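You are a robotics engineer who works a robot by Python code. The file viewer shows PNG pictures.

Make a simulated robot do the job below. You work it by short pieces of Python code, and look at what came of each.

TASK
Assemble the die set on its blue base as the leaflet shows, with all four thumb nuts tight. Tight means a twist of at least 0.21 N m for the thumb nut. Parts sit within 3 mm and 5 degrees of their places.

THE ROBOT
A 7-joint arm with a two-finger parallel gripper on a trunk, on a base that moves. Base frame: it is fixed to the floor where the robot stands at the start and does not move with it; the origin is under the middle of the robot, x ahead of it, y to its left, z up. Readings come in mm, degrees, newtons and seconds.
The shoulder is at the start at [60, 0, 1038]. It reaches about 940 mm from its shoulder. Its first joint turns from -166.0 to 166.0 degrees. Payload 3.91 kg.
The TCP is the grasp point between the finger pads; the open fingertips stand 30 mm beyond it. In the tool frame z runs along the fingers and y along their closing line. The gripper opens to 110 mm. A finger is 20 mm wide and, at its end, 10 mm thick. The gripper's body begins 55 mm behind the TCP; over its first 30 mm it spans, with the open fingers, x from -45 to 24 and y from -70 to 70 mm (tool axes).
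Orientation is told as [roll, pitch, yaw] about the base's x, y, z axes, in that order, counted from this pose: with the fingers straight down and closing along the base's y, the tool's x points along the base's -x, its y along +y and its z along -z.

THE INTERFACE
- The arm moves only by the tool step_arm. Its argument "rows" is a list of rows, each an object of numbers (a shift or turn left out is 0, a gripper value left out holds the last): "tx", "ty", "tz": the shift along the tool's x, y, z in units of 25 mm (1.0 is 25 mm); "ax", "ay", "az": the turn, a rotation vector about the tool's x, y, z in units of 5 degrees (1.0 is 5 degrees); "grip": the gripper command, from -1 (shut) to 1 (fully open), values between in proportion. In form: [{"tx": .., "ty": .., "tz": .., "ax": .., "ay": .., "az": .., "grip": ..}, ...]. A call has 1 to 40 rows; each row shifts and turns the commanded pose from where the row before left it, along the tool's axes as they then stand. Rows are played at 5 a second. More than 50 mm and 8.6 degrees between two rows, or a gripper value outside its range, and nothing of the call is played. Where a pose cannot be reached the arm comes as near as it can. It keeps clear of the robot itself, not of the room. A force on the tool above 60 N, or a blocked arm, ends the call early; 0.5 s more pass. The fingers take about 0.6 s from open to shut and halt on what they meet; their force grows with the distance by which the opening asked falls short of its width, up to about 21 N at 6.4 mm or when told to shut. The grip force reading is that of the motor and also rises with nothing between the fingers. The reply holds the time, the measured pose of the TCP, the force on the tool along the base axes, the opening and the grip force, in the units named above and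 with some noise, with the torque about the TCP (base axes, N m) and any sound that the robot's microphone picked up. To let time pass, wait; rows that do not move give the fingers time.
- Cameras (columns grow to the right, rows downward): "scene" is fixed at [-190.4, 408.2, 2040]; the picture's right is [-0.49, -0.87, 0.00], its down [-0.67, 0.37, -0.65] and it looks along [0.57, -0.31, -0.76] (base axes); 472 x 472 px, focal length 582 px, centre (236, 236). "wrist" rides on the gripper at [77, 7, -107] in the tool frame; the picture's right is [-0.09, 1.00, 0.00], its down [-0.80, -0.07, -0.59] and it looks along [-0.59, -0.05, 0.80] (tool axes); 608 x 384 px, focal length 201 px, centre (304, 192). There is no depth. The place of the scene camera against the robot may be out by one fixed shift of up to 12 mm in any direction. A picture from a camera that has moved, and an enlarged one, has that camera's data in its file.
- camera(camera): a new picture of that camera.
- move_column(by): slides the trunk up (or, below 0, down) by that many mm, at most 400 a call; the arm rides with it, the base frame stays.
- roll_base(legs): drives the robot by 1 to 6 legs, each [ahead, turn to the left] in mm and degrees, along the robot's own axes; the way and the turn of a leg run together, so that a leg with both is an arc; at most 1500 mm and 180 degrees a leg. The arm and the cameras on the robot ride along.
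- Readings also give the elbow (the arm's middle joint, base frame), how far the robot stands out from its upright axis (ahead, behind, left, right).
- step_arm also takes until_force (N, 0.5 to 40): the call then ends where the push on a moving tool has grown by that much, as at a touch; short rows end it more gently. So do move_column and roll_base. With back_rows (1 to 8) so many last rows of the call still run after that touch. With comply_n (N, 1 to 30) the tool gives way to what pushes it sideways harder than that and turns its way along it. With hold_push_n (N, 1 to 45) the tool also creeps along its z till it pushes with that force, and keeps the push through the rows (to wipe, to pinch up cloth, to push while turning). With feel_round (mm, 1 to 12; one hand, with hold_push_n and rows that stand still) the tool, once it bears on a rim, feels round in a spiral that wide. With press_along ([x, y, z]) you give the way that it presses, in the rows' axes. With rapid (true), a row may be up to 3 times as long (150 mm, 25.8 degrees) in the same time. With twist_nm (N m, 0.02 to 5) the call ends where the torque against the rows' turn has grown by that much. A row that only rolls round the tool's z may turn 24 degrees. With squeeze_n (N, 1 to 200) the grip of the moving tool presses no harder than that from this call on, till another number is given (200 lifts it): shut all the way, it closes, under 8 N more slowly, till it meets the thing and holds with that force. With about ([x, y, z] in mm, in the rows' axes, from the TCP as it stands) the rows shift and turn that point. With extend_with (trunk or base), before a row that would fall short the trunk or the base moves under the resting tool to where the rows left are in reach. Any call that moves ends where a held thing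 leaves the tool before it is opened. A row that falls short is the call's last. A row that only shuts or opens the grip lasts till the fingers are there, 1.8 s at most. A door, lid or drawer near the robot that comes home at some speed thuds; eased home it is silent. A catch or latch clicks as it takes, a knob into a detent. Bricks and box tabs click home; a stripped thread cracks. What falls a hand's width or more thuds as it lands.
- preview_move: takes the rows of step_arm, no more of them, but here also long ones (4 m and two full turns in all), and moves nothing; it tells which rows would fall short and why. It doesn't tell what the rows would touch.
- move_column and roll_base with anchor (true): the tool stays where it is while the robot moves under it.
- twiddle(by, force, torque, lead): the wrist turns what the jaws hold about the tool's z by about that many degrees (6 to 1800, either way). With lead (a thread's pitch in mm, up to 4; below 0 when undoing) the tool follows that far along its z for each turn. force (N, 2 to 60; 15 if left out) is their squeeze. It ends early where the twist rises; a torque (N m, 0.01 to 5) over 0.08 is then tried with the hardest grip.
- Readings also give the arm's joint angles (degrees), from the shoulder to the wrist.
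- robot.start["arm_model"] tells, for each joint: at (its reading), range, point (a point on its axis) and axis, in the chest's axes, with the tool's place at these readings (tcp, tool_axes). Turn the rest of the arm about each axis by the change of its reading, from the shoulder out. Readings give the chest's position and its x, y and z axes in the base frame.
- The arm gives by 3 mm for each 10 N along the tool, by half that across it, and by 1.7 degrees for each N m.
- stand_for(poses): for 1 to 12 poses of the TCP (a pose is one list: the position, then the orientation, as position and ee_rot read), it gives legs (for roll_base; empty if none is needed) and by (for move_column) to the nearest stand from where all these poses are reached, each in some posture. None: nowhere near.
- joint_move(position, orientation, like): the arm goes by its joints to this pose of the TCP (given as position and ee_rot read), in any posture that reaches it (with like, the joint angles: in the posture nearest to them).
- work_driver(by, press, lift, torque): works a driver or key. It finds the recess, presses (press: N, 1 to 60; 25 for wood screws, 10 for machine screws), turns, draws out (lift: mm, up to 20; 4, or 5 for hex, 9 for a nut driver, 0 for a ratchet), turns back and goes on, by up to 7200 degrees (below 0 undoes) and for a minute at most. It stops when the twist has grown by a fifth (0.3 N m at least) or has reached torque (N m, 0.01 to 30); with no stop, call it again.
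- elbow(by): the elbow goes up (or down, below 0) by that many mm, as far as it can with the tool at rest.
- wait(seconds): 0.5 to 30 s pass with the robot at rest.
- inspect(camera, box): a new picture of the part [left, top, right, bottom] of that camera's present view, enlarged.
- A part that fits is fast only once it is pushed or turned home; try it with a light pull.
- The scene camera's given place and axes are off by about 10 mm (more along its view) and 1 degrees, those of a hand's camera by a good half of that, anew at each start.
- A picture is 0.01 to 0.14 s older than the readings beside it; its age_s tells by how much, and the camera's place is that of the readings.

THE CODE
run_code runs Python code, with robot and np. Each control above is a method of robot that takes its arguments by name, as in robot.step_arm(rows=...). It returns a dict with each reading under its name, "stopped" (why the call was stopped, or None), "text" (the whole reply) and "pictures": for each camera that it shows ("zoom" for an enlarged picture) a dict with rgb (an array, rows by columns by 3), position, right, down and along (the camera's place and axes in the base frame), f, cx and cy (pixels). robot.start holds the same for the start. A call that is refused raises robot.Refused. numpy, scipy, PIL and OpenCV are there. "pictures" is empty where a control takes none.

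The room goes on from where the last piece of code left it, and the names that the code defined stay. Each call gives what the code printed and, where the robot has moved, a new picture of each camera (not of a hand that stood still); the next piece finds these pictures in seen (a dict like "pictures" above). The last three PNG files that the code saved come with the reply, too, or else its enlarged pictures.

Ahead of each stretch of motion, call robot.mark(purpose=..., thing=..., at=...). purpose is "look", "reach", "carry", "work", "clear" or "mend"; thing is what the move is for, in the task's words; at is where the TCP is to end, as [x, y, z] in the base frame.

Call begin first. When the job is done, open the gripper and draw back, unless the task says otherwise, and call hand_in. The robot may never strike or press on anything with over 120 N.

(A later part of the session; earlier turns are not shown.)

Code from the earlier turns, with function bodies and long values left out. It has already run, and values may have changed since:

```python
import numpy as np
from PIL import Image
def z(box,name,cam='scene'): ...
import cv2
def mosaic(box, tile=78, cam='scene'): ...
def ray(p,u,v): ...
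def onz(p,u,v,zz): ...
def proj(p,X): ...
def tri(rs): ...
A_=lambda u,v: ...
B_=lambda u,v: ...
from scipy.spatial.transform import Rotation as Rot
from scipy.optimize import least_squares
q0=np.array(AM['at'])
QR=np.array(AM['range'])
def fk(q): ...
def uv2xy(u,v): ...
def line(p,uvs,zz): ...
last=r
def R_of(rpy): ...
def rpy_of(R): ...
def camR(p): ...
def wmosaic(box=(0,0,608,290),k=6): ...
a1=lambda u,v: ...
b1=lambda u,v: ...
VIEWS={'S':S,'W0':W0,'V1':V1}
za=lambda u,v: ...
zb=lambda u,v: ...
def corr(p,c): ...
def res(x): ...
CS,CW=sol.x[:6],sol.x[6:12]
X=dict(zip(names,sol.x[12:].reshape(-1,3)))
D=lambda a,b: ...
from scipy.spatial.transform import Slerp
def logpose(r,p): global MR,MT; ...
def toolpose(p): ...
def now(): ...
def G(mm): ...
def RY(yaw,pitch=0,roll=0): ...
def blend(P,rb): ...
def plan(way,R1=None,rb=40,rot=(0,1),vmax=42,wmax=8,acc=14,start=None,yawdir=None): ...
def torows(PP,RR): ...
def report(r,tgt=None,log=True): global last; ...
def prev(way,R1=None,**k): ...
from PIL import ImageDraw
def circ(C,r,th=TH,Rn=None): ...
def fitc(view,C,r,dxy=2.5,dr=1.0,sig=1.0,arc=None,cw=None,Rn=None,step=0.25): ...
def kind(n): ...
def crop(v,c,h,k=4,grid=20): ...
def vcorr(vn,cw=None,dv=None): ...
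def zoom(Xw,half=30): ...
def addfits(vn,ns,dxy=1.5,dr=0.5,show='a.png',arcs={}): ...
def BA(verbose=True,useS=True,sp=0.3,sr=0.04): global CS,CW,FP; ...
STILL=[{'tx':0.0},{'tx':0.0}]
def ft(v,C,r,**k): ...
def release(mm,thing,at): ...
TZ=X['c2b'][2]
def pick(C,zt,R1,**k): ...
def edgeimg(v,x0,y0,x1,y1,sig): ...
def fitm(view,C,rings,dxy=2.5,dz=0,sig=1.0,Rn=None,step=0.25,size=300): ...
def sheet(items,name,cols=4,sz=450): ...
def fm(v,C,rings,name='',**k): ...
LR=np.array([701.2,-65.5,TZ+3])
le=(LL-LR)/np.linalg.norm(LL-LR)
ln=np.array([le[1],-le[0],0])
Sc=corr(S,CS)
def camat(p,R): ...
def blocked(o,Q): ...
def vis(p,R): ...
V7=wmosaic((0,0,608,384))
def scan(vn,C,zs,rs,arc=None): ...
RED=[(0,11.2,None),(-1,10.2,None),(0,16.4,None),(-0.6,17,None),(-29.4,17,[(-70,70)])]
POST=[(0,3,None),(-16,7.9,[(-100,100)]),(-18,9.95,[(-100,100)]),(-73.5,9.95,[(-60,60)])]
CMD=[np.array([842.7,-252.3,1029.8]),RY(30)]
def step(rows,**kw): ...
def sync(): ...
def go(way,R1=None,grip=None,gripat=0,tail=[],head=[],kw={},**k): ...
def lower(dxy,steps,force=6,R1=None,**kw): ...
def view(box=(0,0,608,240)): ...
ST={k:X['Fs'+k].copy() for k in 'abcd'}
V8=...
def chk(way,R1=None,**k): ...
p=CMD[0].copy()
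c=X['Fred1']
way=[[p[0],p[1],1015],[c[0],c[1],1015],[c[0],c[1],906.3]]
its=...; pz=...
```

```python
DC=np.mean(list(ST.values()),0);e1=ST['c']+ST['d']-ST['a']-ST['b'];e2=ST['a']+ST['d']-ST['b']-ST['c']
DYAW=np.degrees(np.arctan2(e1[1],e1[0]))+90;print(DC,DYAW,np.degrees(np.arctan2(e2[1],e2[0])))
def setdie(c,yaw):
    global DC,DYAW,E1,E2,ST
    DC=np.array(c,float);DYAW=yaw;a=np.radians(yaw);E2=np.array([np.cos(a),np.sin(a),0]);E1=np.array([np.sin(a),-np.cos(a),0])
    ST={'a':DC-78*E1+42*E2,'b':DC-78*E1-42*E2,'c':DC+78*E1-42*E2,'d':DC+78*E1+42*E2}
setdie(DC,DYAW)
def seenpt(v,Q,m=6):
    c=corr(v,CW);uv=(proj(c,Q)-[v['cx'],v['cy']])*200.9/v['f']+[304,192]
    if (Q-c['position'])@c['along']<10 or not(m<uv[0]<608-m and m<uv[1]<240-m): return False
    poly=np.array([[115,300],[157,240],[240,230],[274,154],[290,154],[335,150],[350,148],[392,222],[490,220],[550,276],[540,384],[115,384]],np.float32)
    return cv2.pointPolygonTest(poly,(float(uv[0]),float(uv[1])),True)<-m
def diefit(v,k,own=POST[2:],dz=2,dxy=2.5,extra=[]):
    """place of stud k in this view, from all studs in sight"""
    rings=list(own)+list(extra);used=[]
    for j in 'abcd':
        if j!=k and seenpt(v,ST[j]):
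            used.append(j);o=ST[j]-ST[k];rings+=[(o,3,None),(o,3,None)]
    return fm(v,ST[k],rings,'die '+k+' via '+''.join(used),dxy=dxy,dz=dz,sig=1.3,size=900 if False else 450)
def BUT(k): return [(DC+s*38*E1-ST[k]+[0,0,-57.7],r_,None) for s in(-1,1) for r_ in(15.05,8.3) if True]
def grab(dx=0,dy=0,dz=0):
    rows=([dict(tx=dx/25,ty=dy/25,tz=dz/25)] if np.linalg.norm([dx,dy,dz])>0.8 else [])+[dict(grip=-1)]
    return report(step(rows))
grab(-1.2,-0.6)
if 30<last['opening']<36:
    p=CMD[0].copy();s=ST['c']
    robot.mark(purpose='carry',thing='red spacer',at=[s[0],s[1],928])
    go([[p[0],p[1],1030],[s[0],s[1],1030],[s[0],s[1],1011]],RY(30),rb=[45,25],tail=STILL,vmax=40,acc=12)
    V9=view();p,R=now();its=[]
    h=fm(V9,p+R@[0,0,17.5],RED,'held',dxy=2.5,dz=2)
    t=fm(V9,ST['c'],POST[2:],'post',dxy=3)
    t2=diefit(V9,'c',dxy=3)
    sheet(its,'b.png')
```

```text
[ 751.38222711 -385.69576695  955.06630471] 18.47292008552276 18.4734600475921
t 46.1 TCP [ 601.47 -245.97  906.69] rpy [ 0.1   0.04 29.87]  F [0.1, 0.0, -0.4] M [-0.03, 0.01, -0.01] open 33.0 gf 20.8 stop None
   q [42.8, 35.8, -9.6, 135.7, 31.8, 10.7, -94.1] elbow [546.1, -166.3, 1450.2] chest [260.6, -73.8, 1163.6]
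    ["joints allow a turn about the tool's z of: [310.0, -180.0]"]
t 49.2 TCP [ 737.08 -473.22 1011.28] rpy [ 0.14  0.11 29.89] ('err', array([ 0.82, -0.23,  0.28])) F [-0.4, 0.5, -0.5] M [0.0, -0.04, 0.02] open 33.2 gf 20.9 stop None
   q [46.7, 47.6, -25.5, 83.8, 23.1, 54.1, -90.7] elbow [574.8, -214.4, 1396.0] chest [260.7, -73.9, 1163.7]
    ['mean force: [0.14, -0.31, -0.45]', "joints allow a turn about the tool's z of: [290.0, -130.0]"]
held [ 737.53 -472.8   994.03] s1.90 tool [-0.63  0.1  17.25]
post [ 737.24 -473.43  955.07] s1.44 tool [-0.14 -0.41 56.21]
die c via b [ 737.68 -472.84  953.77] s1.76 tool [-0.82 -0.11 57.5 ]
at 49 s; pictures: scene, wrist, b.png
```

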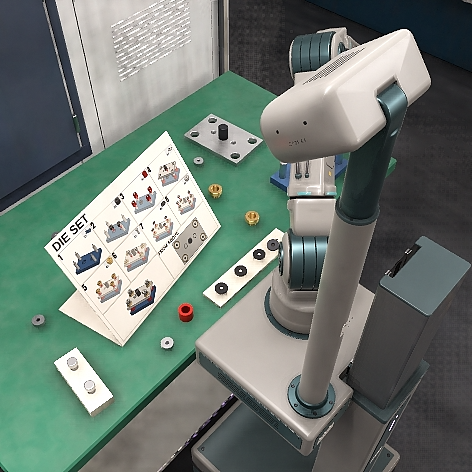

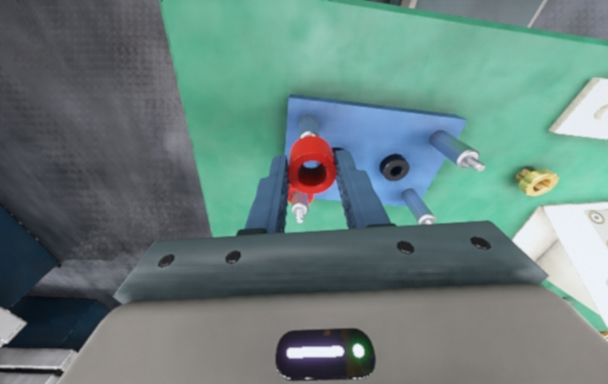

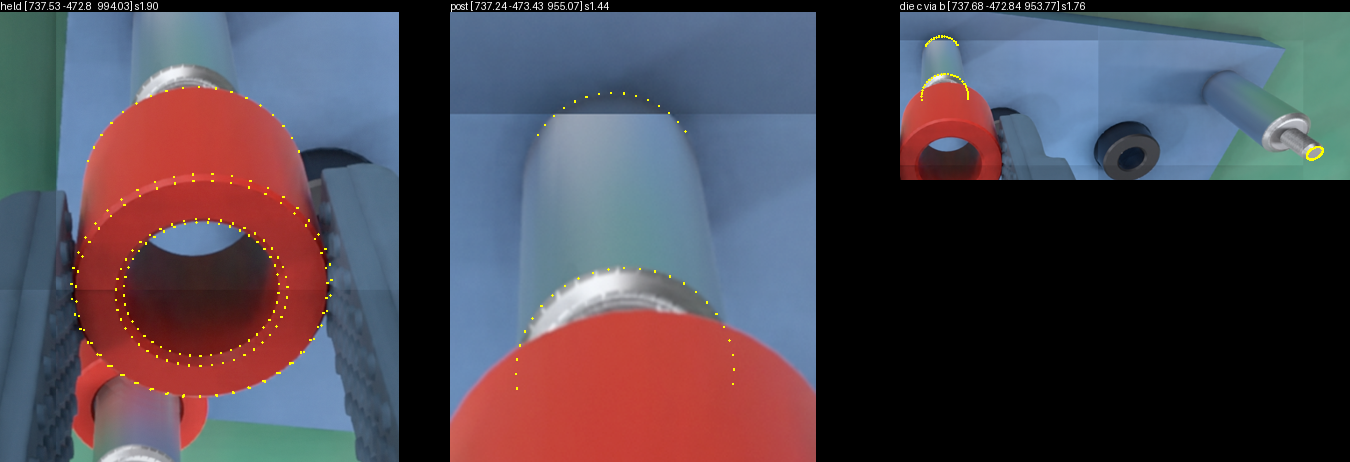

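```python
lower([0.1,-0.1],[5]*5+[3,3]+[5]*9+[4,3,2,2,2],force=8)
for q4 in(136,140,144,147):
    q=q0.copy();q[3]=q4;pp=fk(q)[2];print(q4,np.linalg.norm(pp[5]-pp[1]).round(1))
p=CMD[0].copy();c=X['Fred2'];print(c)
for yaw in(30,55):
    chk([[p[0],p[1],1015],[570,-150,1015],[c[0],c[1],1015],[c[0],c[1],906.3]],RY(yaw),rb=[45,150,60])
```

```text
t 53.9 TCP [ 737.44 -474.31  928.01] rpy [2.000e-02 1.700e-01 3.002e+01]  F [0.6, -0.6, 1.1] M [-0.04, 0.03, 0.0] open 33.2 gf 20.9 stop stopped in row 21: the force on the tool changed by as much as was asked; the commanded pose now lies on the row's line, as far along as the tool got
   q [48.0, 55.1, -23.2, 84.2, 26.5, 46.3, -93.0] elbow [597.1, -235.8, 1350.6] chest [260.6, -73.9, 1162.9]
    ["joints allow a turn about the tool's z of: [290.0, -130.0]", "stopped in row 21: the force on the tool changed by as much as was asked; the commanded pose now lies on the row's line, as far along as the tool got"]
136 344.6
140 321.9
144 298.8
147 281.2
[499.49391428 137.21935041 889.33886067]
23 rows would fall short: row 13, 14, 15, 16, 17, 18, 19, 20, 21 (row 13: joint 4 at its end (1 is at the shoulder); short by 35.0 mm and 0.0 degrees; the last pose is in reach with the trunk moved by -150.0 mm; with extend_with the robot looks for a place from which the rows are in reach)
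23 rows would fall short: row 13, 14, 15, 16, 17, 18, 19, 20, 21 (row 13: joint 4 at its end (1 is at the shoulder); short by 35.0 mm and 1.0 degrees; the last pose is in reach with the trunk moved by -150.0 mm; with extend_with the robot looks for a place from which the rows are in reach)
at 54 s; pictures: scene, wrist
```

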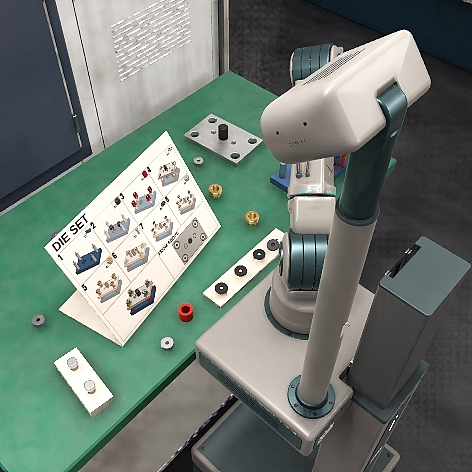

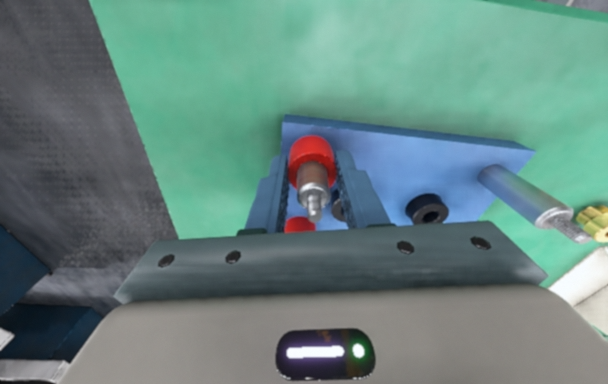

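```python
def LW(d,s,z_): return np.r_[(LR+ln*d+le*s)[:2],z_]
def WL(Q): return np.array([(Q-LR)@ln,(Q-LR)@le,Q[2]])
p=CMD[0].copy()
way=[[p[0],p[1],1030],LW(245,-50,1110),[903,135,1085]]
if chk(way,RY(90),rb=[50,90],rot=(0.12,0.95)):
    release(54,'red spacer',p+[0,0,70])
    robot.mark(purpose='reach',thing='red spacer',at=[903,135,906])
    go(way,RY(90),rb=[50,90],rot=(0.12,0.95),acc=12,tail=STILL)
    V10=view((0,0,608,300));VIEWS['V10']=V10
    Image.fromarray(V10['rgb']).resize((1824,900)).save('a.png')
    z([90,30,330,270],'b.png')
```

```text
21 rows every row is in reach
t 59.3 TCP [ 903.54  135.85 1086.69] rpy [ 9.000e-02 -1.800e-01  9.015e+01] ('err', array([0.54, 0.85, 1.69])) F [0.0, -0.3, 0.3] M [0.02, 0.01, 0.01] open 54.0 gf 0.0 stop None
   q [-6.7, 43.3, -10.9, 73.9, 8.5, 63.7, -77.5] elbow [581.7, 55.8, 1412.1] chest [260.6, -73.6, 1163.3]
    ['mean force: [-0.89, -0.16, -0.11]', "joints allow a turn about the tool's z of: [280.0, -130.0]"]
(472, 472, 3) {'position': array([-190.4,  408.2, 2040. ]), 'right': array([-0.4864, -0.8737,  0.    ]), 'down': array([-0.6662,  0.3709, -0.647 ]), 'along': array([ 0.5653, -0.3147, -0.7625]), 'f': 1145.3, 'cx': 287.1, 'cy': 405.1, 'age_s': 0.129}
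at 59 s; pictures: scene, wrist, a.png, b.png
```

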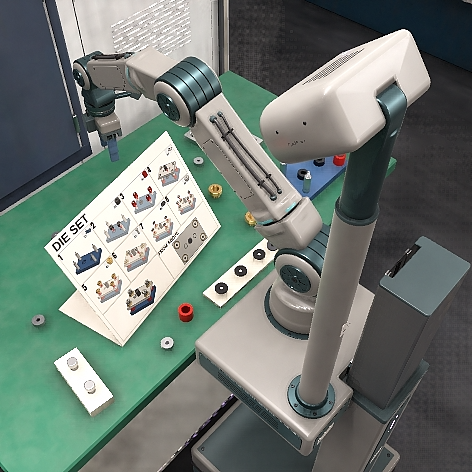

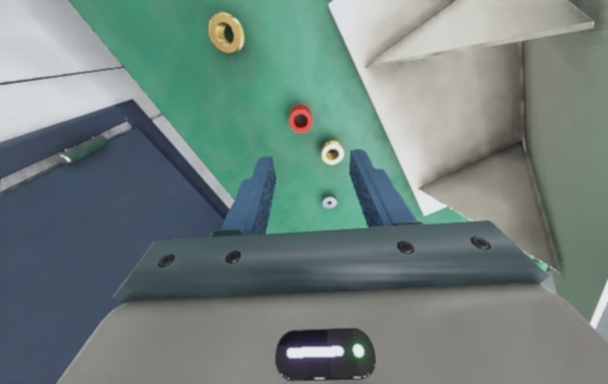

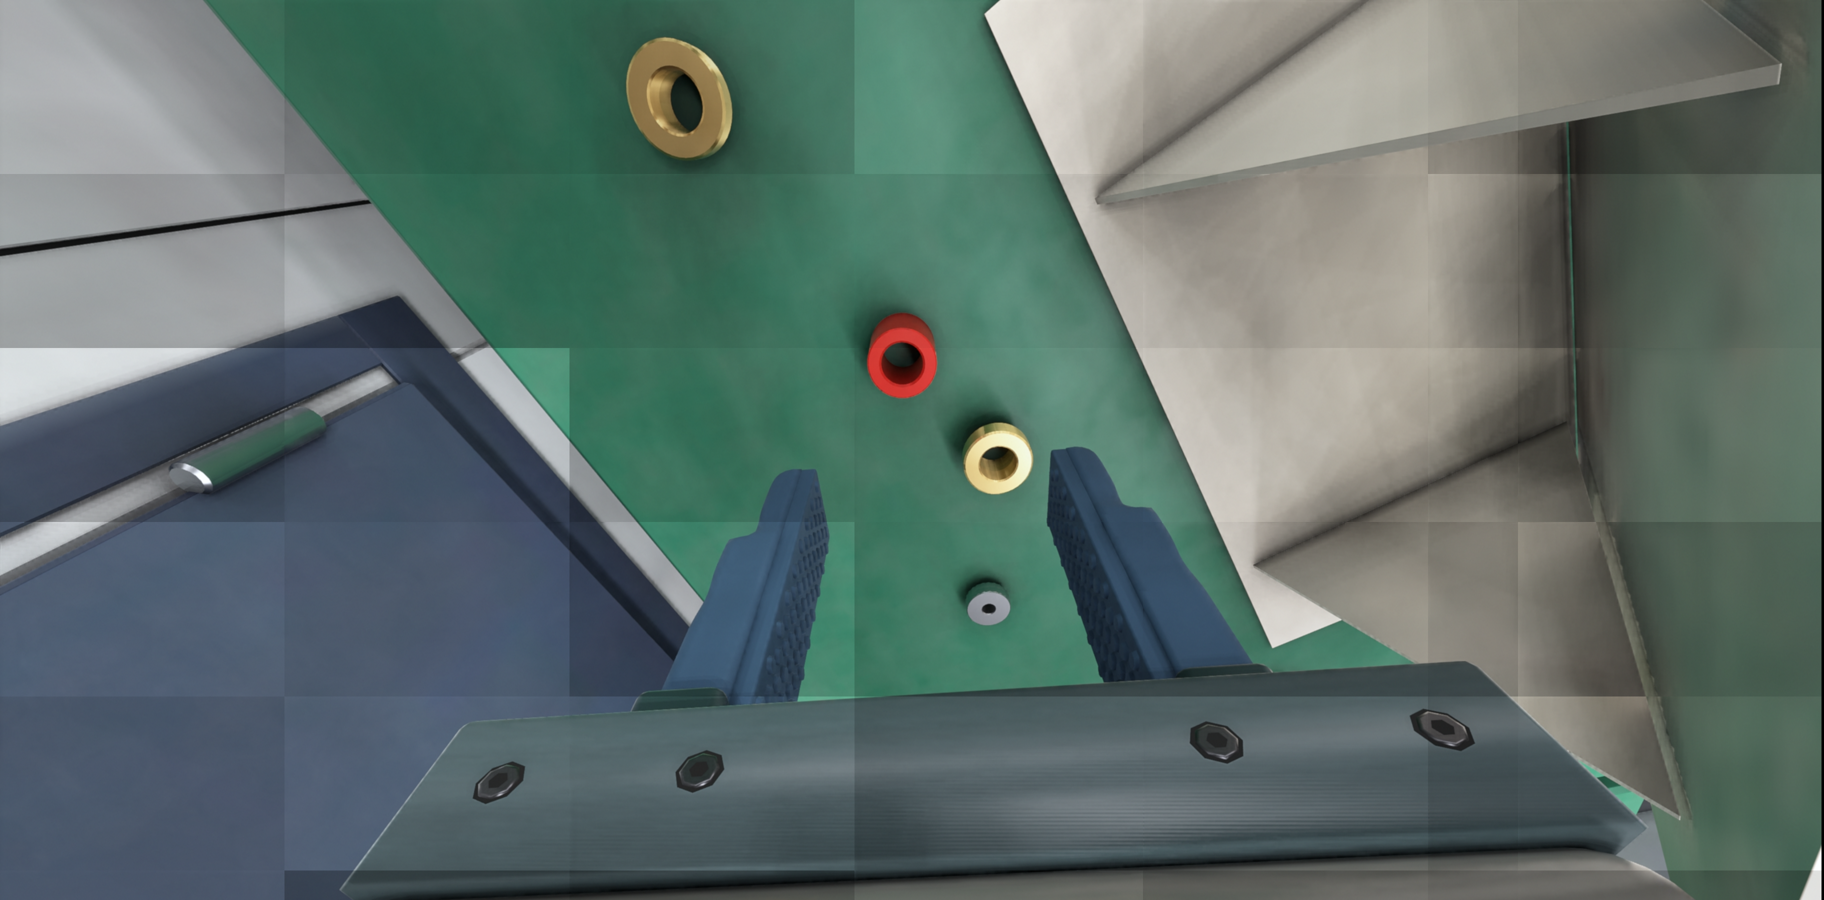

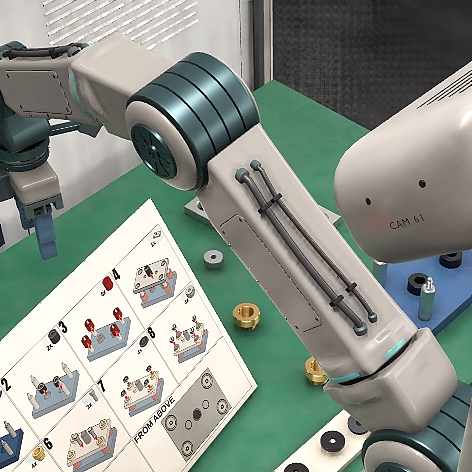

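```python
vc=corr(V10,CW);its=[]
R4=fm(V10,onz(vc,902*2,363*2,TZ+30),RED,'red4',dxy=2)
BR3=onz(vc,998*2,462*2,TZ+26);BR4=onz(vc,674*2,99*2,TZ+26);N4=onz(vc,989*2,608*2,TZ+16)
for n,Q in dict(red4=R4,br3=BR3,br4=BR4,nut4=N4).items(): print(n,Q.round(1),WL(Q).round(0),np.linalg.norm(Q[:2]-[317.7,-55.4]).round(0))
CH=np.array([260.6,-73.8,1163.3]);CR=Rot.from_euler('z',17.8,degrees=True).as_matrix()
def fkw(q,ch=None):
    ch=CH if ch is None else ch
    p,R,pp=fk(q);return ch+CR@p,CR@R,ch+pp@CR.T
q=np.array(last['joint angles']);p,R,pp=fkw(q);print(p,pp.round(0))
sm=mosaic([50,20,230,180]);im=Image.fromarray(sm);d=ImageDraw.Draw(im)
def sp(Q): return tuple((proj(Sc,Q)-[50,20])*6)
fa=(pp[5]-pp[4]);fa/=np.linalg.norm(fa);up=np.array([0,0,1.])-fa*fa[2];up/=np.linalg.norm(up);lf=np.cross(up,fa)
d.line([sp(pp[3]),sp(pp[4]),sp(pp[5]),sp(p)],fill='red',width=2)
for t in(0,60,120,180,240):
    c=pp[5]-fa*t;h=40
    d.line([sp(c+h*up+h*lf),sp(c-h*up+h*lf),sp(c-h*up-h*lf),sp(c+h*up-h*lf),sp(c+h*up+h*lf)],fill='yellow')
im.resize((1620,1440)).save('a.png')
```

```text
red4 [914.95 154.86 890.22] s2.23 tool [-18.37 -11.76 196.51]
red4 [914.9 154.9 890.2] [294.  87. 890.] 633.0
br3 [867.8 212.8 886.2] [282. 160. 886.] 612.0
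br4 [994.6  46.2 886.2] [310. -47. 886.] 685.0
nut4 [872.4 324.5 876.2] [341. 255. 876.] 672.0
[ 902.442548    136.1647984  1087.12236912] [[ 318.  -55. 1003.]
 [ 318.  -55. 1163.]
 [ 389.  -23. 1246.]
 [ 582.   57. 1414.]
 [ 695.   89. 1398.]
 [ 903.  136. 1292.]
 [ 903.  136. 1222.]]
at 59 s; pictures: a.png
```

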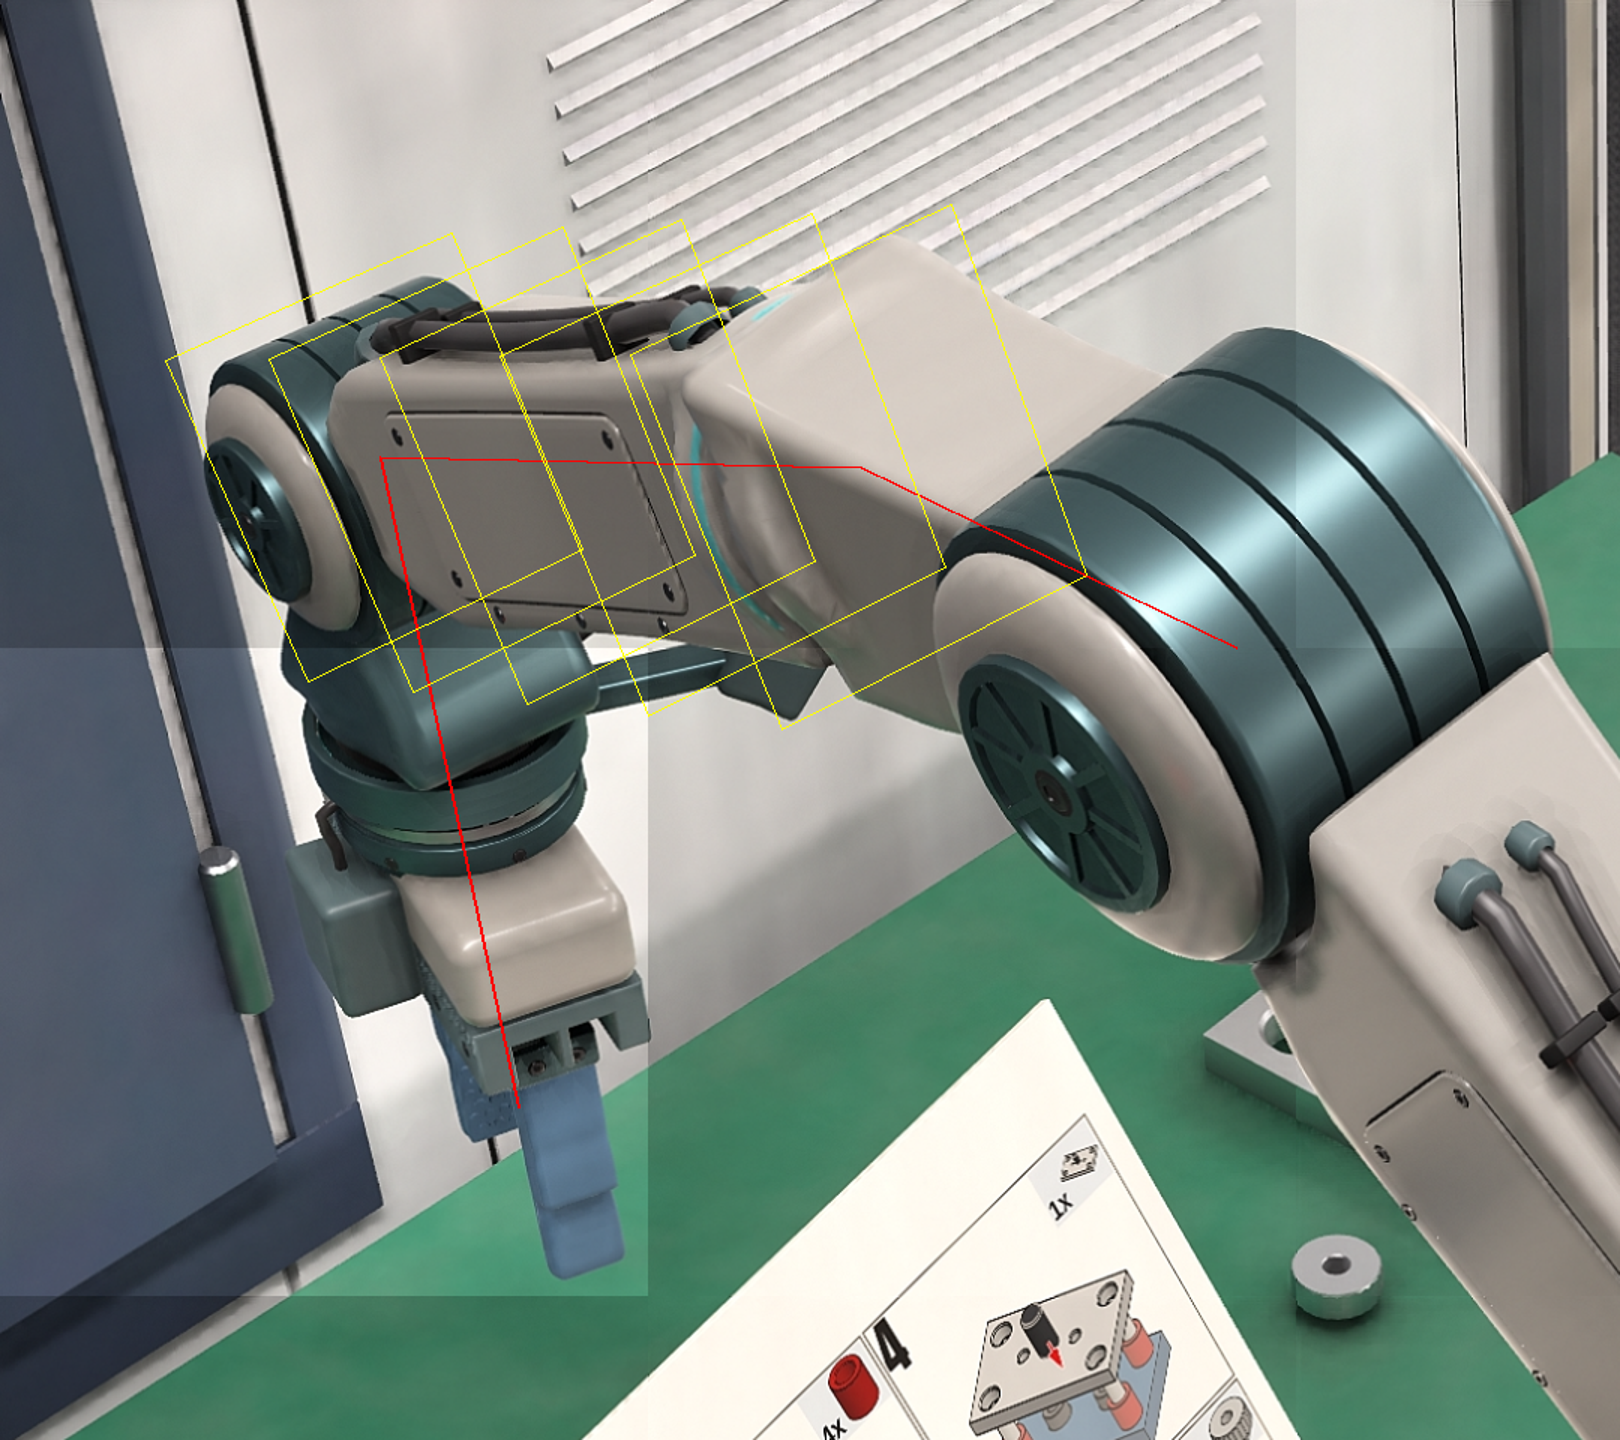

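```python
def ik(p,R,qs,ch=None,wq=0.02):
    qs=np.array(qs,float)
    def f(q):
        a,b,_=fkw(q,ch);return np.r_[a-p,np.degrees(Rot.from_matrix(R.T@b).as_rotvec())*3,(q-qs)*wq]
    s=least_squares(f,np.clip(qs,QR[:,0]+.1,QR[:,1]-.1),bounds=(QR[:,0],QR[:,1]));return s.x,np.linalg.norm(s.fun[:6])
LP=np.array([LR+ln*150*t+le*s+[0,0,261*t] for t in np.linspace(0,1,40) for s in np.linspace(0,419,60)])
def segd(a,b,P=LP):
    t=np.clip((P-a)@(b-a)/((b-a)@(b-a)),0,1);dd=np.linalg.norm(P-a-t[:,None]*(b-a),axis=1);i=dd.argmin();return dd[i],t[i]
def clear(q,ch=None):
    p,R,pp=fkw(q,ch)
    return dict(fore=segd(pp[5],pp[4])[0].round(0).item(),fore2=segd(pp[4],pp[3])[0].round(0).item(),upper=segd(pp[3],pp[1])[0].round(0).item(),hand=segd(pp[5],p-R[:,2]*55)[0].round(0).item(),cam=segd(p+R@[70,7,-110],p+R@[90,7,-125])[0].round(0).item())
qh=np.array(last['joint angles'])
for n,Q,zt in[('red4',R4,906),('br3',BR3,906),('br4',BR4,906),('nut4',N4,894),('nut3',np.array([649,443,0]),894)]:
    q,e=ik(np.r_[Q[:2],zt],RY(90),qh);print(n,q.round(0),round(e,2),clear(q))
```

```text
red4 [ -7.  61.  -9.  72.  11.  48. -77.] 0.0 {'fore': 89.0, 'fore2': 148.0, 'upper': 233.0, 'hand': 145.0, 'cam': 128.0}
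br3 [-14.  58.  -9.  78.  11.  45. -71.] 0.0 {'fore': 85.0, 'fore2': 159.0, 'upper': 250.0, 'hand': 133.0, 'cam': 117.0}
br4 [  5.  69.  -9.  53.  10.  58. -86.] 0.01 {'fore': 80.0, 'fore2': 114.0, 'upper': 190.0, 'hand': 168.0, 'cam': 187.0}
nut4 [-21.  68. -10.  58.  11.  55. -61.] 0.01 {'fore': 90.0, 'fore2': 112.0, 'upper': 187.0, 'hand': 192.0, 'cam': 174.0}
nut3 [-45.  58. -11.  82.  14.  42. -43.] 0.01 {'fore': 45.0, 'fore2': 180.0, 'upper': 285.0, 'hand': 78.0, 'cam': 56.0}
at 59 s; pictures: none, as the robot has not moved
```

```python
c=R4+(CMD[0]-now()[0])
go([[c[0],c[1],1010],[c[0],c[1],906.3]],RY(90),rb=50,vmax=36,acc=12,tail=STILL)
its=[];p,R=now();pz=zoom(p+R@[0,0,20],45);h=fm(pz,p+R@[0,0,16],RED,'red4',dxy=4,dz=3);sheet(its,'b.png')
off=R.T@(h-p)
```

```text
t 61.4 TCP [912.13 154.7  909.44] rpy [ 8.000e-02 -4.000e-02  9.016e+01] ('err', array([-2.4 ,  0.48,  3.14])) F [0.7, 0.0, -0.1] M [0.0, 0.03, -0.03] open 54.0 gf 0.1 stop None
   q [-6.7, 60.0, -9.0, 72.8, 10.7, 48.1, -77.3] elbow [638.6, 85.5, 1318.7] chest [261.2, -73.4, 1161.8]
    ['mean force: [0.34, 0.35, -0.44]', "joints allow a turn about the tool's z of: [280.0, -130.0]"]
red4 [913.64 155.14 890.24] s2.17 tool [-0.43 -1.54 19.21]
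at 61 s; pictures: scene, wrist, b.png
```

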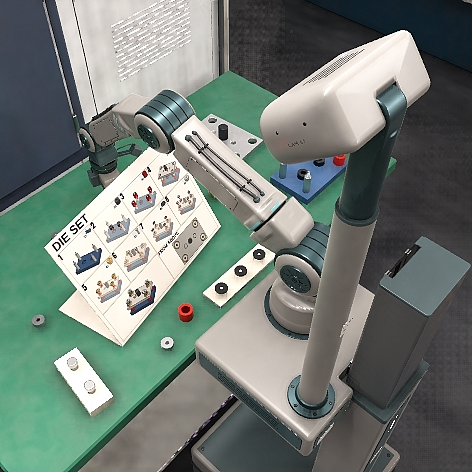

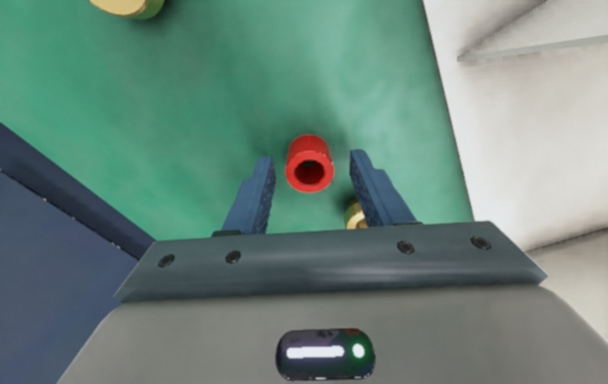

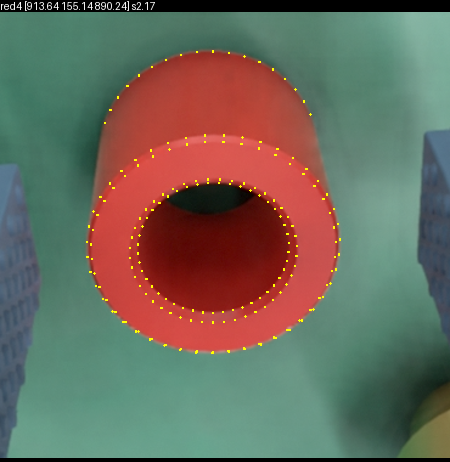

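```python
grab(-0.4,-1.5,1.5)
if 30<last['opening']<36:
    p=CMD[0].copy();s=ST['a']
    robot.mark(purpose='carry',thing='red spacer',at=[s[0],s[1],928])
    go([[p[0],p[1],1105],LW(245,-50,1110),[s[0],s[1],1050],[s[0],s[1],1011]],RY(50),rb=[50,70,30],rot=(0.35,0.92),tail=STILL,acc=12)
    V11=view();p,R=now();its=[]
    h=fm(V11,p+R@[0,0,17.5],RED,'held',dxy=2.5,dz=2)
    t=fm(V11,ST['a'],POST[2:],'post',dxy=3)
    t2=diefit(V11,'a',dxy=3)
    sheet(its,'b.png')
```

```text
t 62.1 TCP [913.62 154.92 907.72] rpy [ 0.16 -0.1  90.18]  F [0.3, 0.3, -1.0] M [-0.02, 0.02, 0.0] open 33.0 gf 21.4 stop None
   q [-6.7, 60.4, -9.0, 72.1, 10.6, 48.4, -77.2] elbow [637.6, 82.1, 1318.2] chest [261.3, -73.4, 1161.8]
    ["joints allow a turn about the tool's z of: [280.0, -130.0]"]
t 67.0 TCP [ 765.33 -297.81 1011.3 ] rpy [ 4.000e-02 -2.700e-01  5.008e+01] ('err', array([-1.17,  0.6 ,  0.3 ])) F [0.7, 0.0, 0.1] M [0.03, 0.01, 0.02] open 33.0 gf 21.3 stop None
   q [29.9, 36.6, -21.8, 103.7, 19.1, 43.2, -94.2] elbow [562.3, -120.9, 1448.0] chest [260.8, -73.2, 1164.1]
    ['mean force: [0.0, -0.22, -0.65]', "joints allow a turn about the tool's z of: [300.0, -140.0]"]
held [ 764.95 -297.78  993.55] s1.96 tool [ 0.3   0.3  17.75]
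post [ 767.15 -299.66  955.07] s1.38 tool [ 0.51 -2.62 56.23]
die a via bd [ 767.18 -299.36  953.76] s2.31 tool [ 0.27 -2.45 57.54]
at 67 s; pictures: scene, wrist, b.png
```

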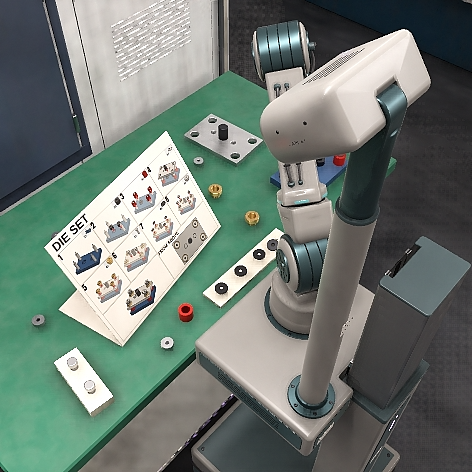

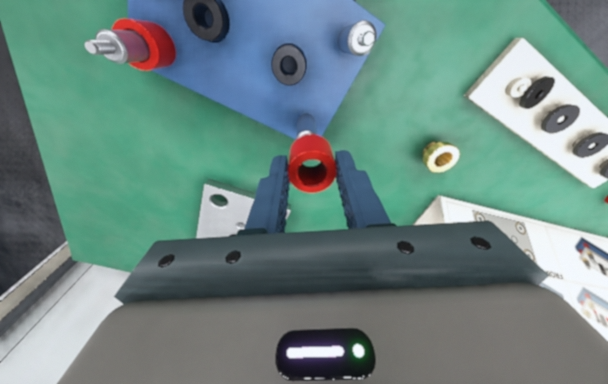

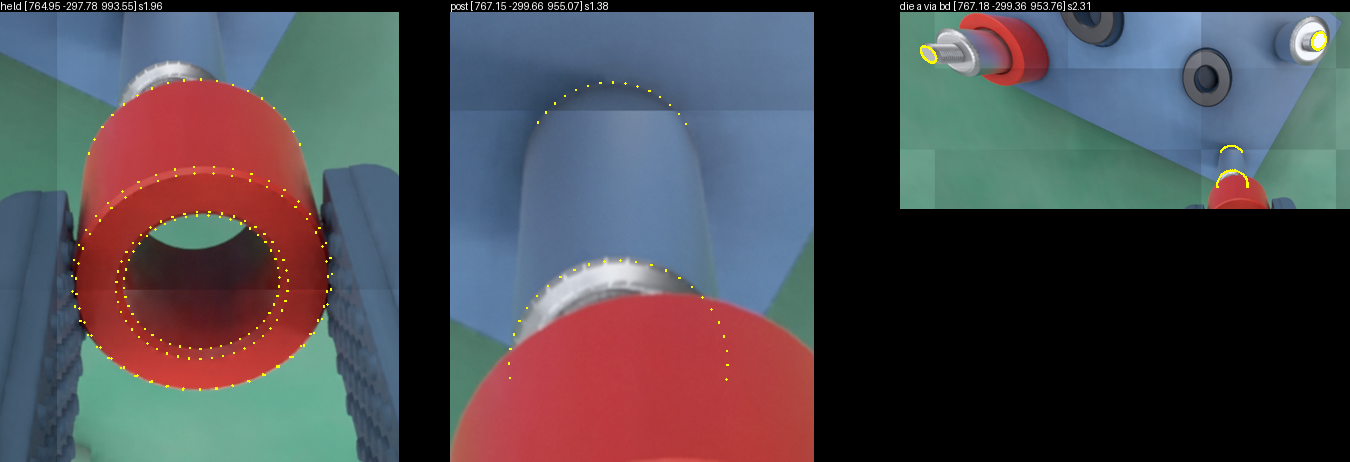

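```python
lower(t2-h,[5]*5+[3,3]+[5]*9+[4,3,2,2,2],force=8)
p=CMD[0].copy();c=X['Fred2']
chk([[p[0],p[1],1080],[590,-20,1085],[c[0],c[1],1081]],RY(45),rb=[60,150])
print([WL(np.array(Q)).round(0) for Q in([590,-20,1085],[c[0],c[1],1081])])
```

```text
t 71.7 TCP [ 768.37 -298.64  929.3 ] rpy [-0.1  -0.11 50.04]  F [-3.4, -3.1, 1.4] M [-0.06, 0.12, 0.05] open 33.0 gf 21.2 stop stopped in row 21: the force on the tool changed by as much as was asked; the commanded pose now lies on the row's line, as far along as the tool got
   q [33.3, 45.5, -17.2, 103.5, 22.0, 34.3, -96.2] elbow [600.2, -145.6, 1403.8] chest [260.5, -73.3, 1164.1]
    ["joints allow a turn about the tool's z of: [300.0, -140.0]", "stopped in row 21: the force on the tool changed by as much as was asked; the commanded pose now lies on the row's line, as far along as the tool got"]
18 rows every row is in reach
[array([ -74.,   94., 1085.]), array([ -76.,  276., 1081.])]
at 72 s; pictures: scene, wrist
```

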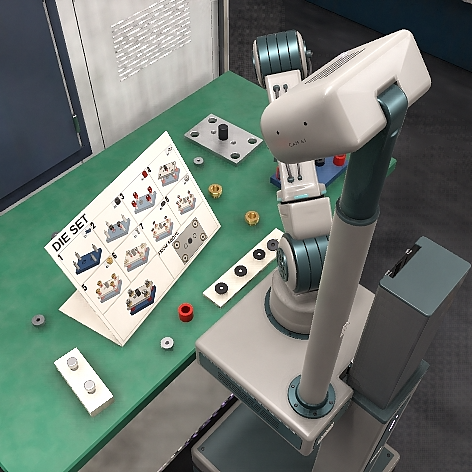

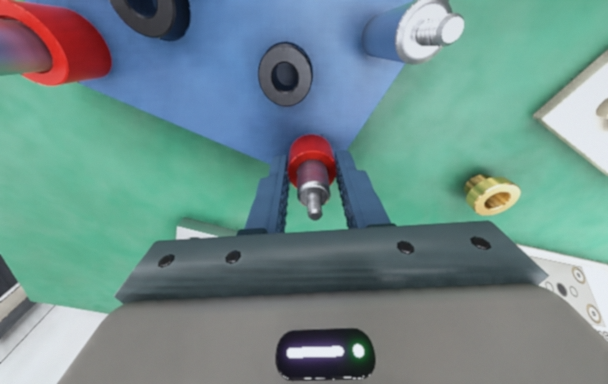

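```python
p=CMD[0].copy();c=X['Fred2']
release(54,'red spacer',p+[0,0,70])
robot.mark(purpose='reach',thing='red spacer',at=[c[0],c[1],906])
go([[p[0],p[1],1070],[592,-20,1085],[c[0],c[1],1081]],RY(45),rb=[60,150],rot=(0.2,1),acc=12,tail=STILL)
V12=view((0,0,608,300));VIEWS['V12']=V12
Image.fromarray(V12['rgb']).resize((1824,900)).save('a.png')
its=[];h=fm(V12,c*[1,1,0]+[0,0,TZ+30],RED,'red2',dxy=4);sheet(its,'b.png')
```

```text
t 76.7 TCP [ 500.43  138.3  1080.75] rpy [-0.09  0.2  45.24] ('err', array([ 0.93,  1.08, -0.25])) F [-0.5, 1.2, 1.0] M [-0.01, -0.01, -0.03] open 53.9 gf 0.1 stop None
   q [-21.3, -1.7, 7.4, 144.9, 0.4, 36.9, 1.0] elbow [338.5, -33.3, 1545.3] chest [260.7, -72.9, 1164.1]
    ['mean force: [-0.28, 0.31, 0.15]', "joints allow a turn about the tool's z of: [170.0, -170.0]"]
red2 [498.59 138.82 890.22] s2.34 tool [  0.25   1.97 190.53]
at 77 s; pictures: scene, wrist, a.png, b.png
```

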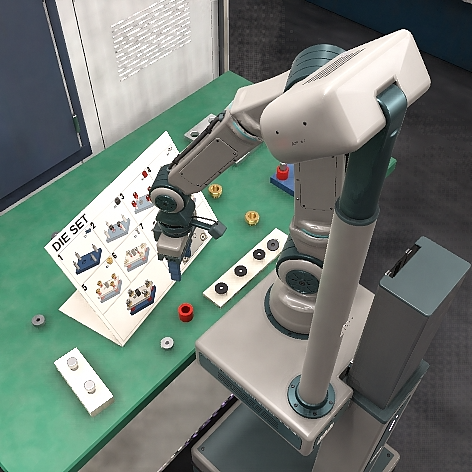

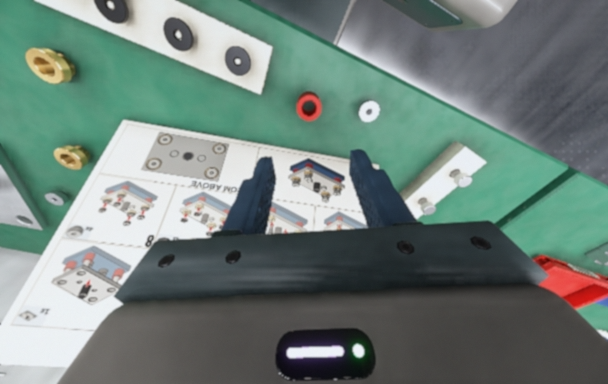

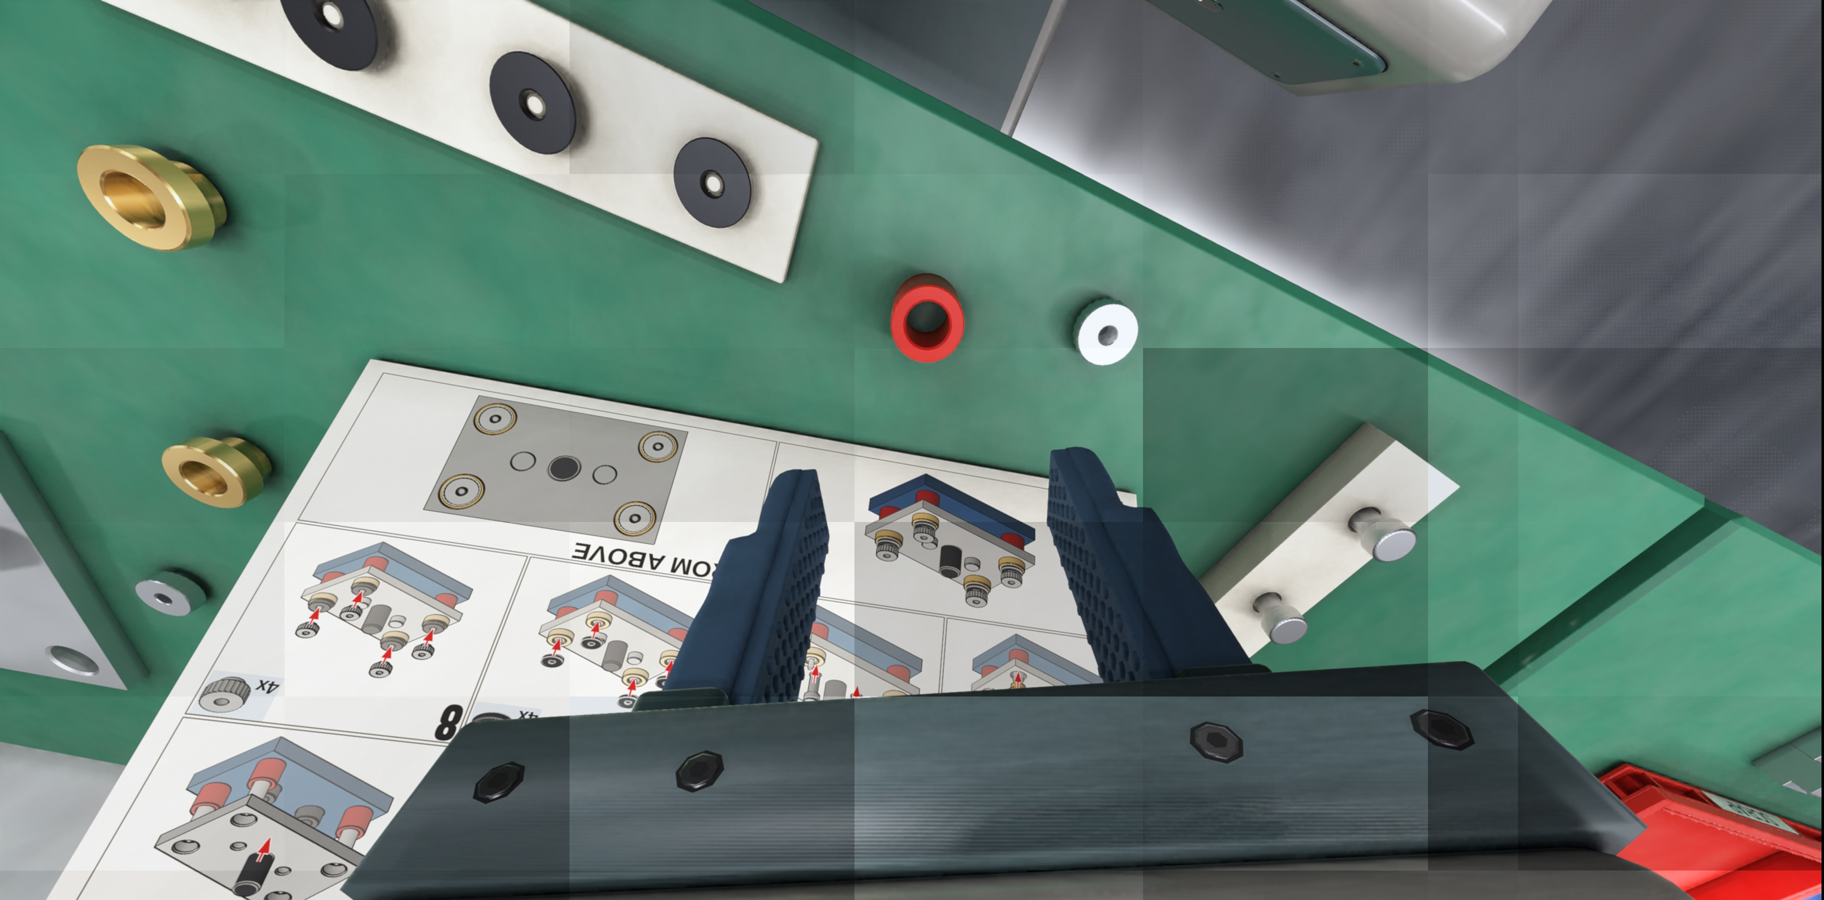

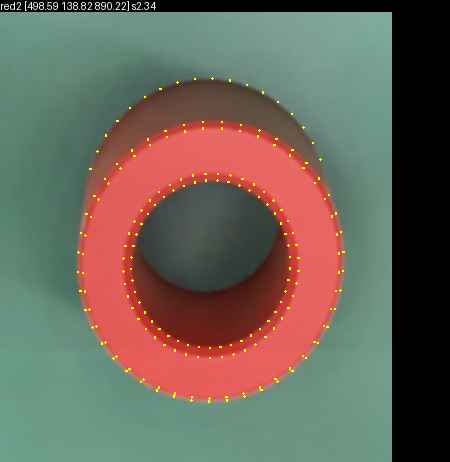

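```python
def column(by):
    r=robot.move_column(by=by);CMD[0]=CMD[0]+[0,0,by];return report(r,log=False)
column(-174)
its=[];p,R=now();pz=zoom(p+R@[0,0,20],45);h=fm(pz,p+R@[0,0,16],RED,'red2',dxy=4,dz=3);sheet(its,'b.png')
off=R.T@(h-p)
if np.abs(off[:2]).max()<5:
    grab(off[0],off[1])
    if 30<last['opening']<36:
        s=ST['b'];robot.mark(purpose='carry',thing='red spacer',at=[s[0],s[1],928])
        column(174)
        go([[592,-20,1085],[s[0],s[1],1060],[s[0],s[1],1011]],RY(25),rb=[150,35],rot=(0,0.85),tail=STILL,acc=12)
        V13=view();p,R=now()
        h=fm(V13,p+R@[0,0,17],RED,'held',dxy=2.5,dz=2.5)
        t=fm(V13,ST['b'],POST[2:],'post',dxy=3)
        t2=diefit(V13,'b',dxy=3)
        sheet(its,'b.png')
```

```text
t 79.4 TCP [501.85 138.18 907.73] rpy [-4.000e-02  1.400e-01  4.488e+01]  F [0.6, -0.4, -0.5] M [-0.02, -0.03, 0.0] open 53.9 gf 0.1 stop None
   q [-24.6, -1.7, 4.0, 144.8, 0.3, 37.0, 1.4] elbow [336.1, -33.9, 1371.4] chest [260.0, -73.5, 989.0]
red2 [499.47 139.34 889.33] s2.05 tool [ 0.82  2.51 18.4 ]
t 80.5 TCP [499.06 138.88 907.85] rpy [4.000e-02 1.000e-02 4.481e+01]  F [-0.2, -0.6, 0.3] M [0.02, -0.01, 0.02] open 32.7 gf 20.8 stop None
   q [-24.9, -2.0, 4.2, 145.1, 0.4, 36.8, 1.8] elbow [333.7, -35.9, 1373.0] chest [260.0, -73.5, 989.0]
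    ["joints allow a turn about the tool's z of: [170.0, -170.0]"]
t 83.2 TCP [ 499.57  139.09 1080.77] rpy [-0.    0.08 44.75]  F [0.0, 1.1, -0.1] M [0.05, 0.01, 0.01] open 32.7 gf 20.7 stop None
   q [-25.5, -1.7, 3.6, 145.2, 0.3, 36.5, 1.9] elbow [340.0, -36.5, 1544.4] chest [261.7, -72.2, 1163.5]
t 87.1 TCP [ 685.98 -324.55 1009.39] rpy [ 0.03 -0.09 24.65] ('err', array([-0.86,  0.47, -1.61])) F [-0.5, 0.0, 0.0] M [0.02, -0.01, 0.03] open 32.7 gf 20.7 stop None
   q [33.8, 31.8, -25.0, 114.6, 21.2, 38.1, -79.3] elbow [534.1, -132.9, 1467.7] chest [261.8, -72.3, 1163.6]
    ['mean force: [0.09, -0.41, -0.26]', "joints allow a turn about the tool's z of: [290.0, -160.0]"]
held [ 686.76 -323.85  991.45] s1.90 tool [-0.97  0.3  17.94]
post [ 686.78 -325.57  955.07] s1.45 tool [-0.22 -1.29 54.33]
die b via cd [ 686.73 -325.72  954.92] s2.22 tool [-0.11 -1.41 54.48]
at 87 s; pictures: scene, wrist, b.png
```

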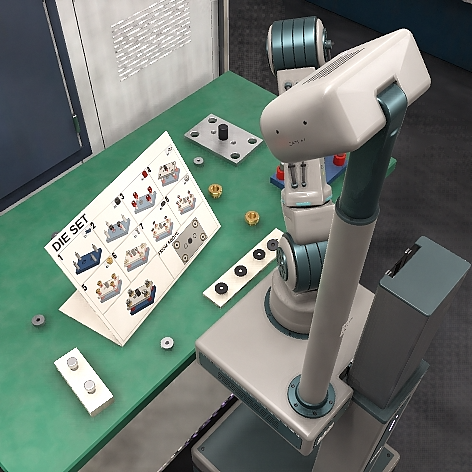

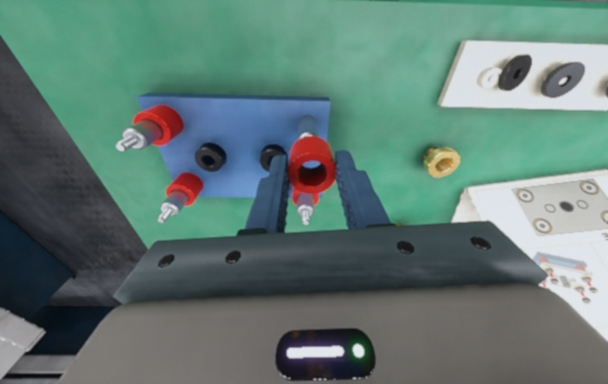

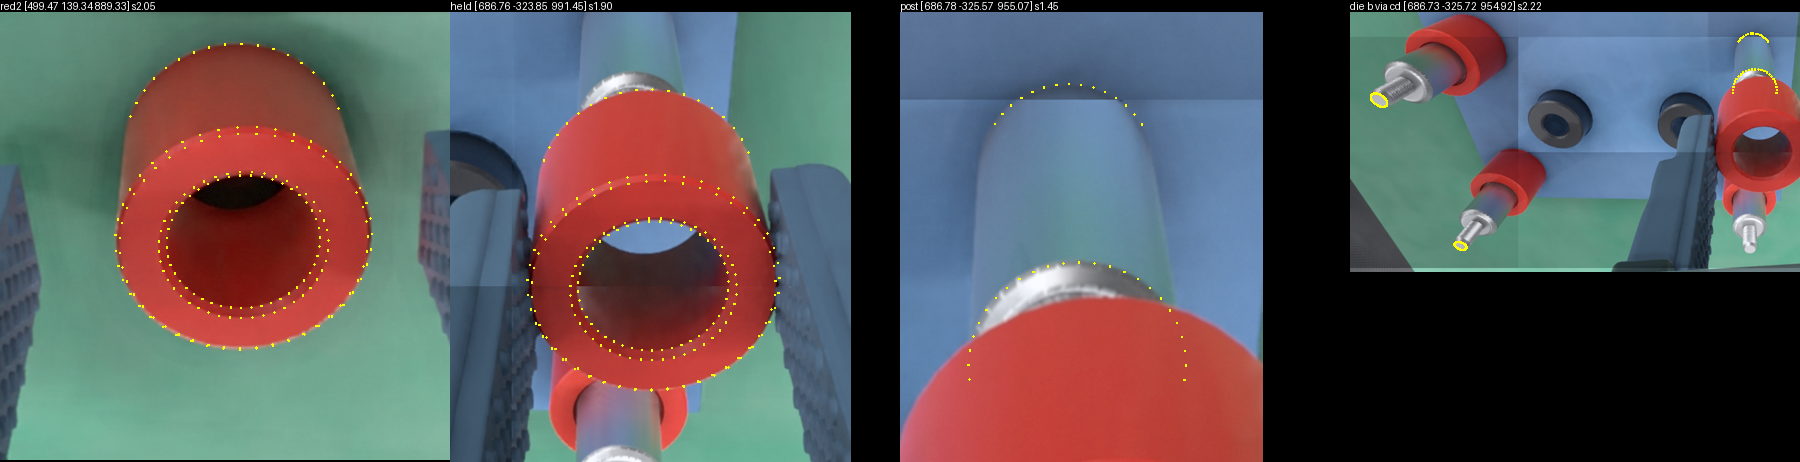

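```python
lower(t2-h,[5]*5+[3,3]+[5]*8+[4,4,3,2,2,2],force=8)
a,b=X['Fph3'],X['Fph4'];e=(a-b)/np.linalg.norm(a-b);PL=np.array([e[1],-e[0],0]);PC=(a+b)/2+78*PL
PYAW=np.degrees(np.arctan2(PL[1],PL[0]));print(PC,PYAW,np.linalg.norm(a-b))
vc=vcorr('V7');o,d=ray(vc,820*2,672*2);t=((PC-o)[:2]@d[:2])/(d[:2]@d[:2]);print('knob top',o+t*d)
o,d=ray(Sc,*A_(439,220));t=((PC-o)[:2]@d[:2])/(d[:2]@d[:2]);print('knob top',o+t*d)
p=CMD[0].copy()
for yaw in(22.5,-22):
    chk([[p[0],p[1],1015],[PC[0],PC[1],1015],[PC[0],PC[1],915]],RY(yaw),rb=[45,40])
```

```text
t 91.7 TCP [ 686.96 -325.81  929.87] rpy [ 2.000e-02 -7.000e-02  2.463e+01]  F [-0.8, -0.1, 2.1] M [0.04, 0.0, 0.02] open 32.7 gf 21.3 stop stopped in row 20: the force on the tool changed by as much as was asked; the commanded pose now lies on the row's line, as far along as the tool got
   q [38.4, 41.2, -19.5, 114.7, 27.5, 28.7, -84.8] elbow [570.4, -165.9, 1425.6] chest [261.7, -72.1, 1163.0]
    ["joints allow a turn about the tool's z of: [290.0, -170.0]", "stopped in row 20: the force on the tool changed by as much as was asked; the commanded pose now lies on the row's line, as far along as the tool got"]
[1000.13482456 -237.71049944  875.04980726] 22.464702075196545 83.48576800840152
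knob top [ 999.84930362 -236.48250102  914.25200538]
knob top [1000.2679993  -237.46292646  917.12366064]
15 rows every row is in reach
15 rows every row is in reach
at 92 s; pictures: scene, wrist
```

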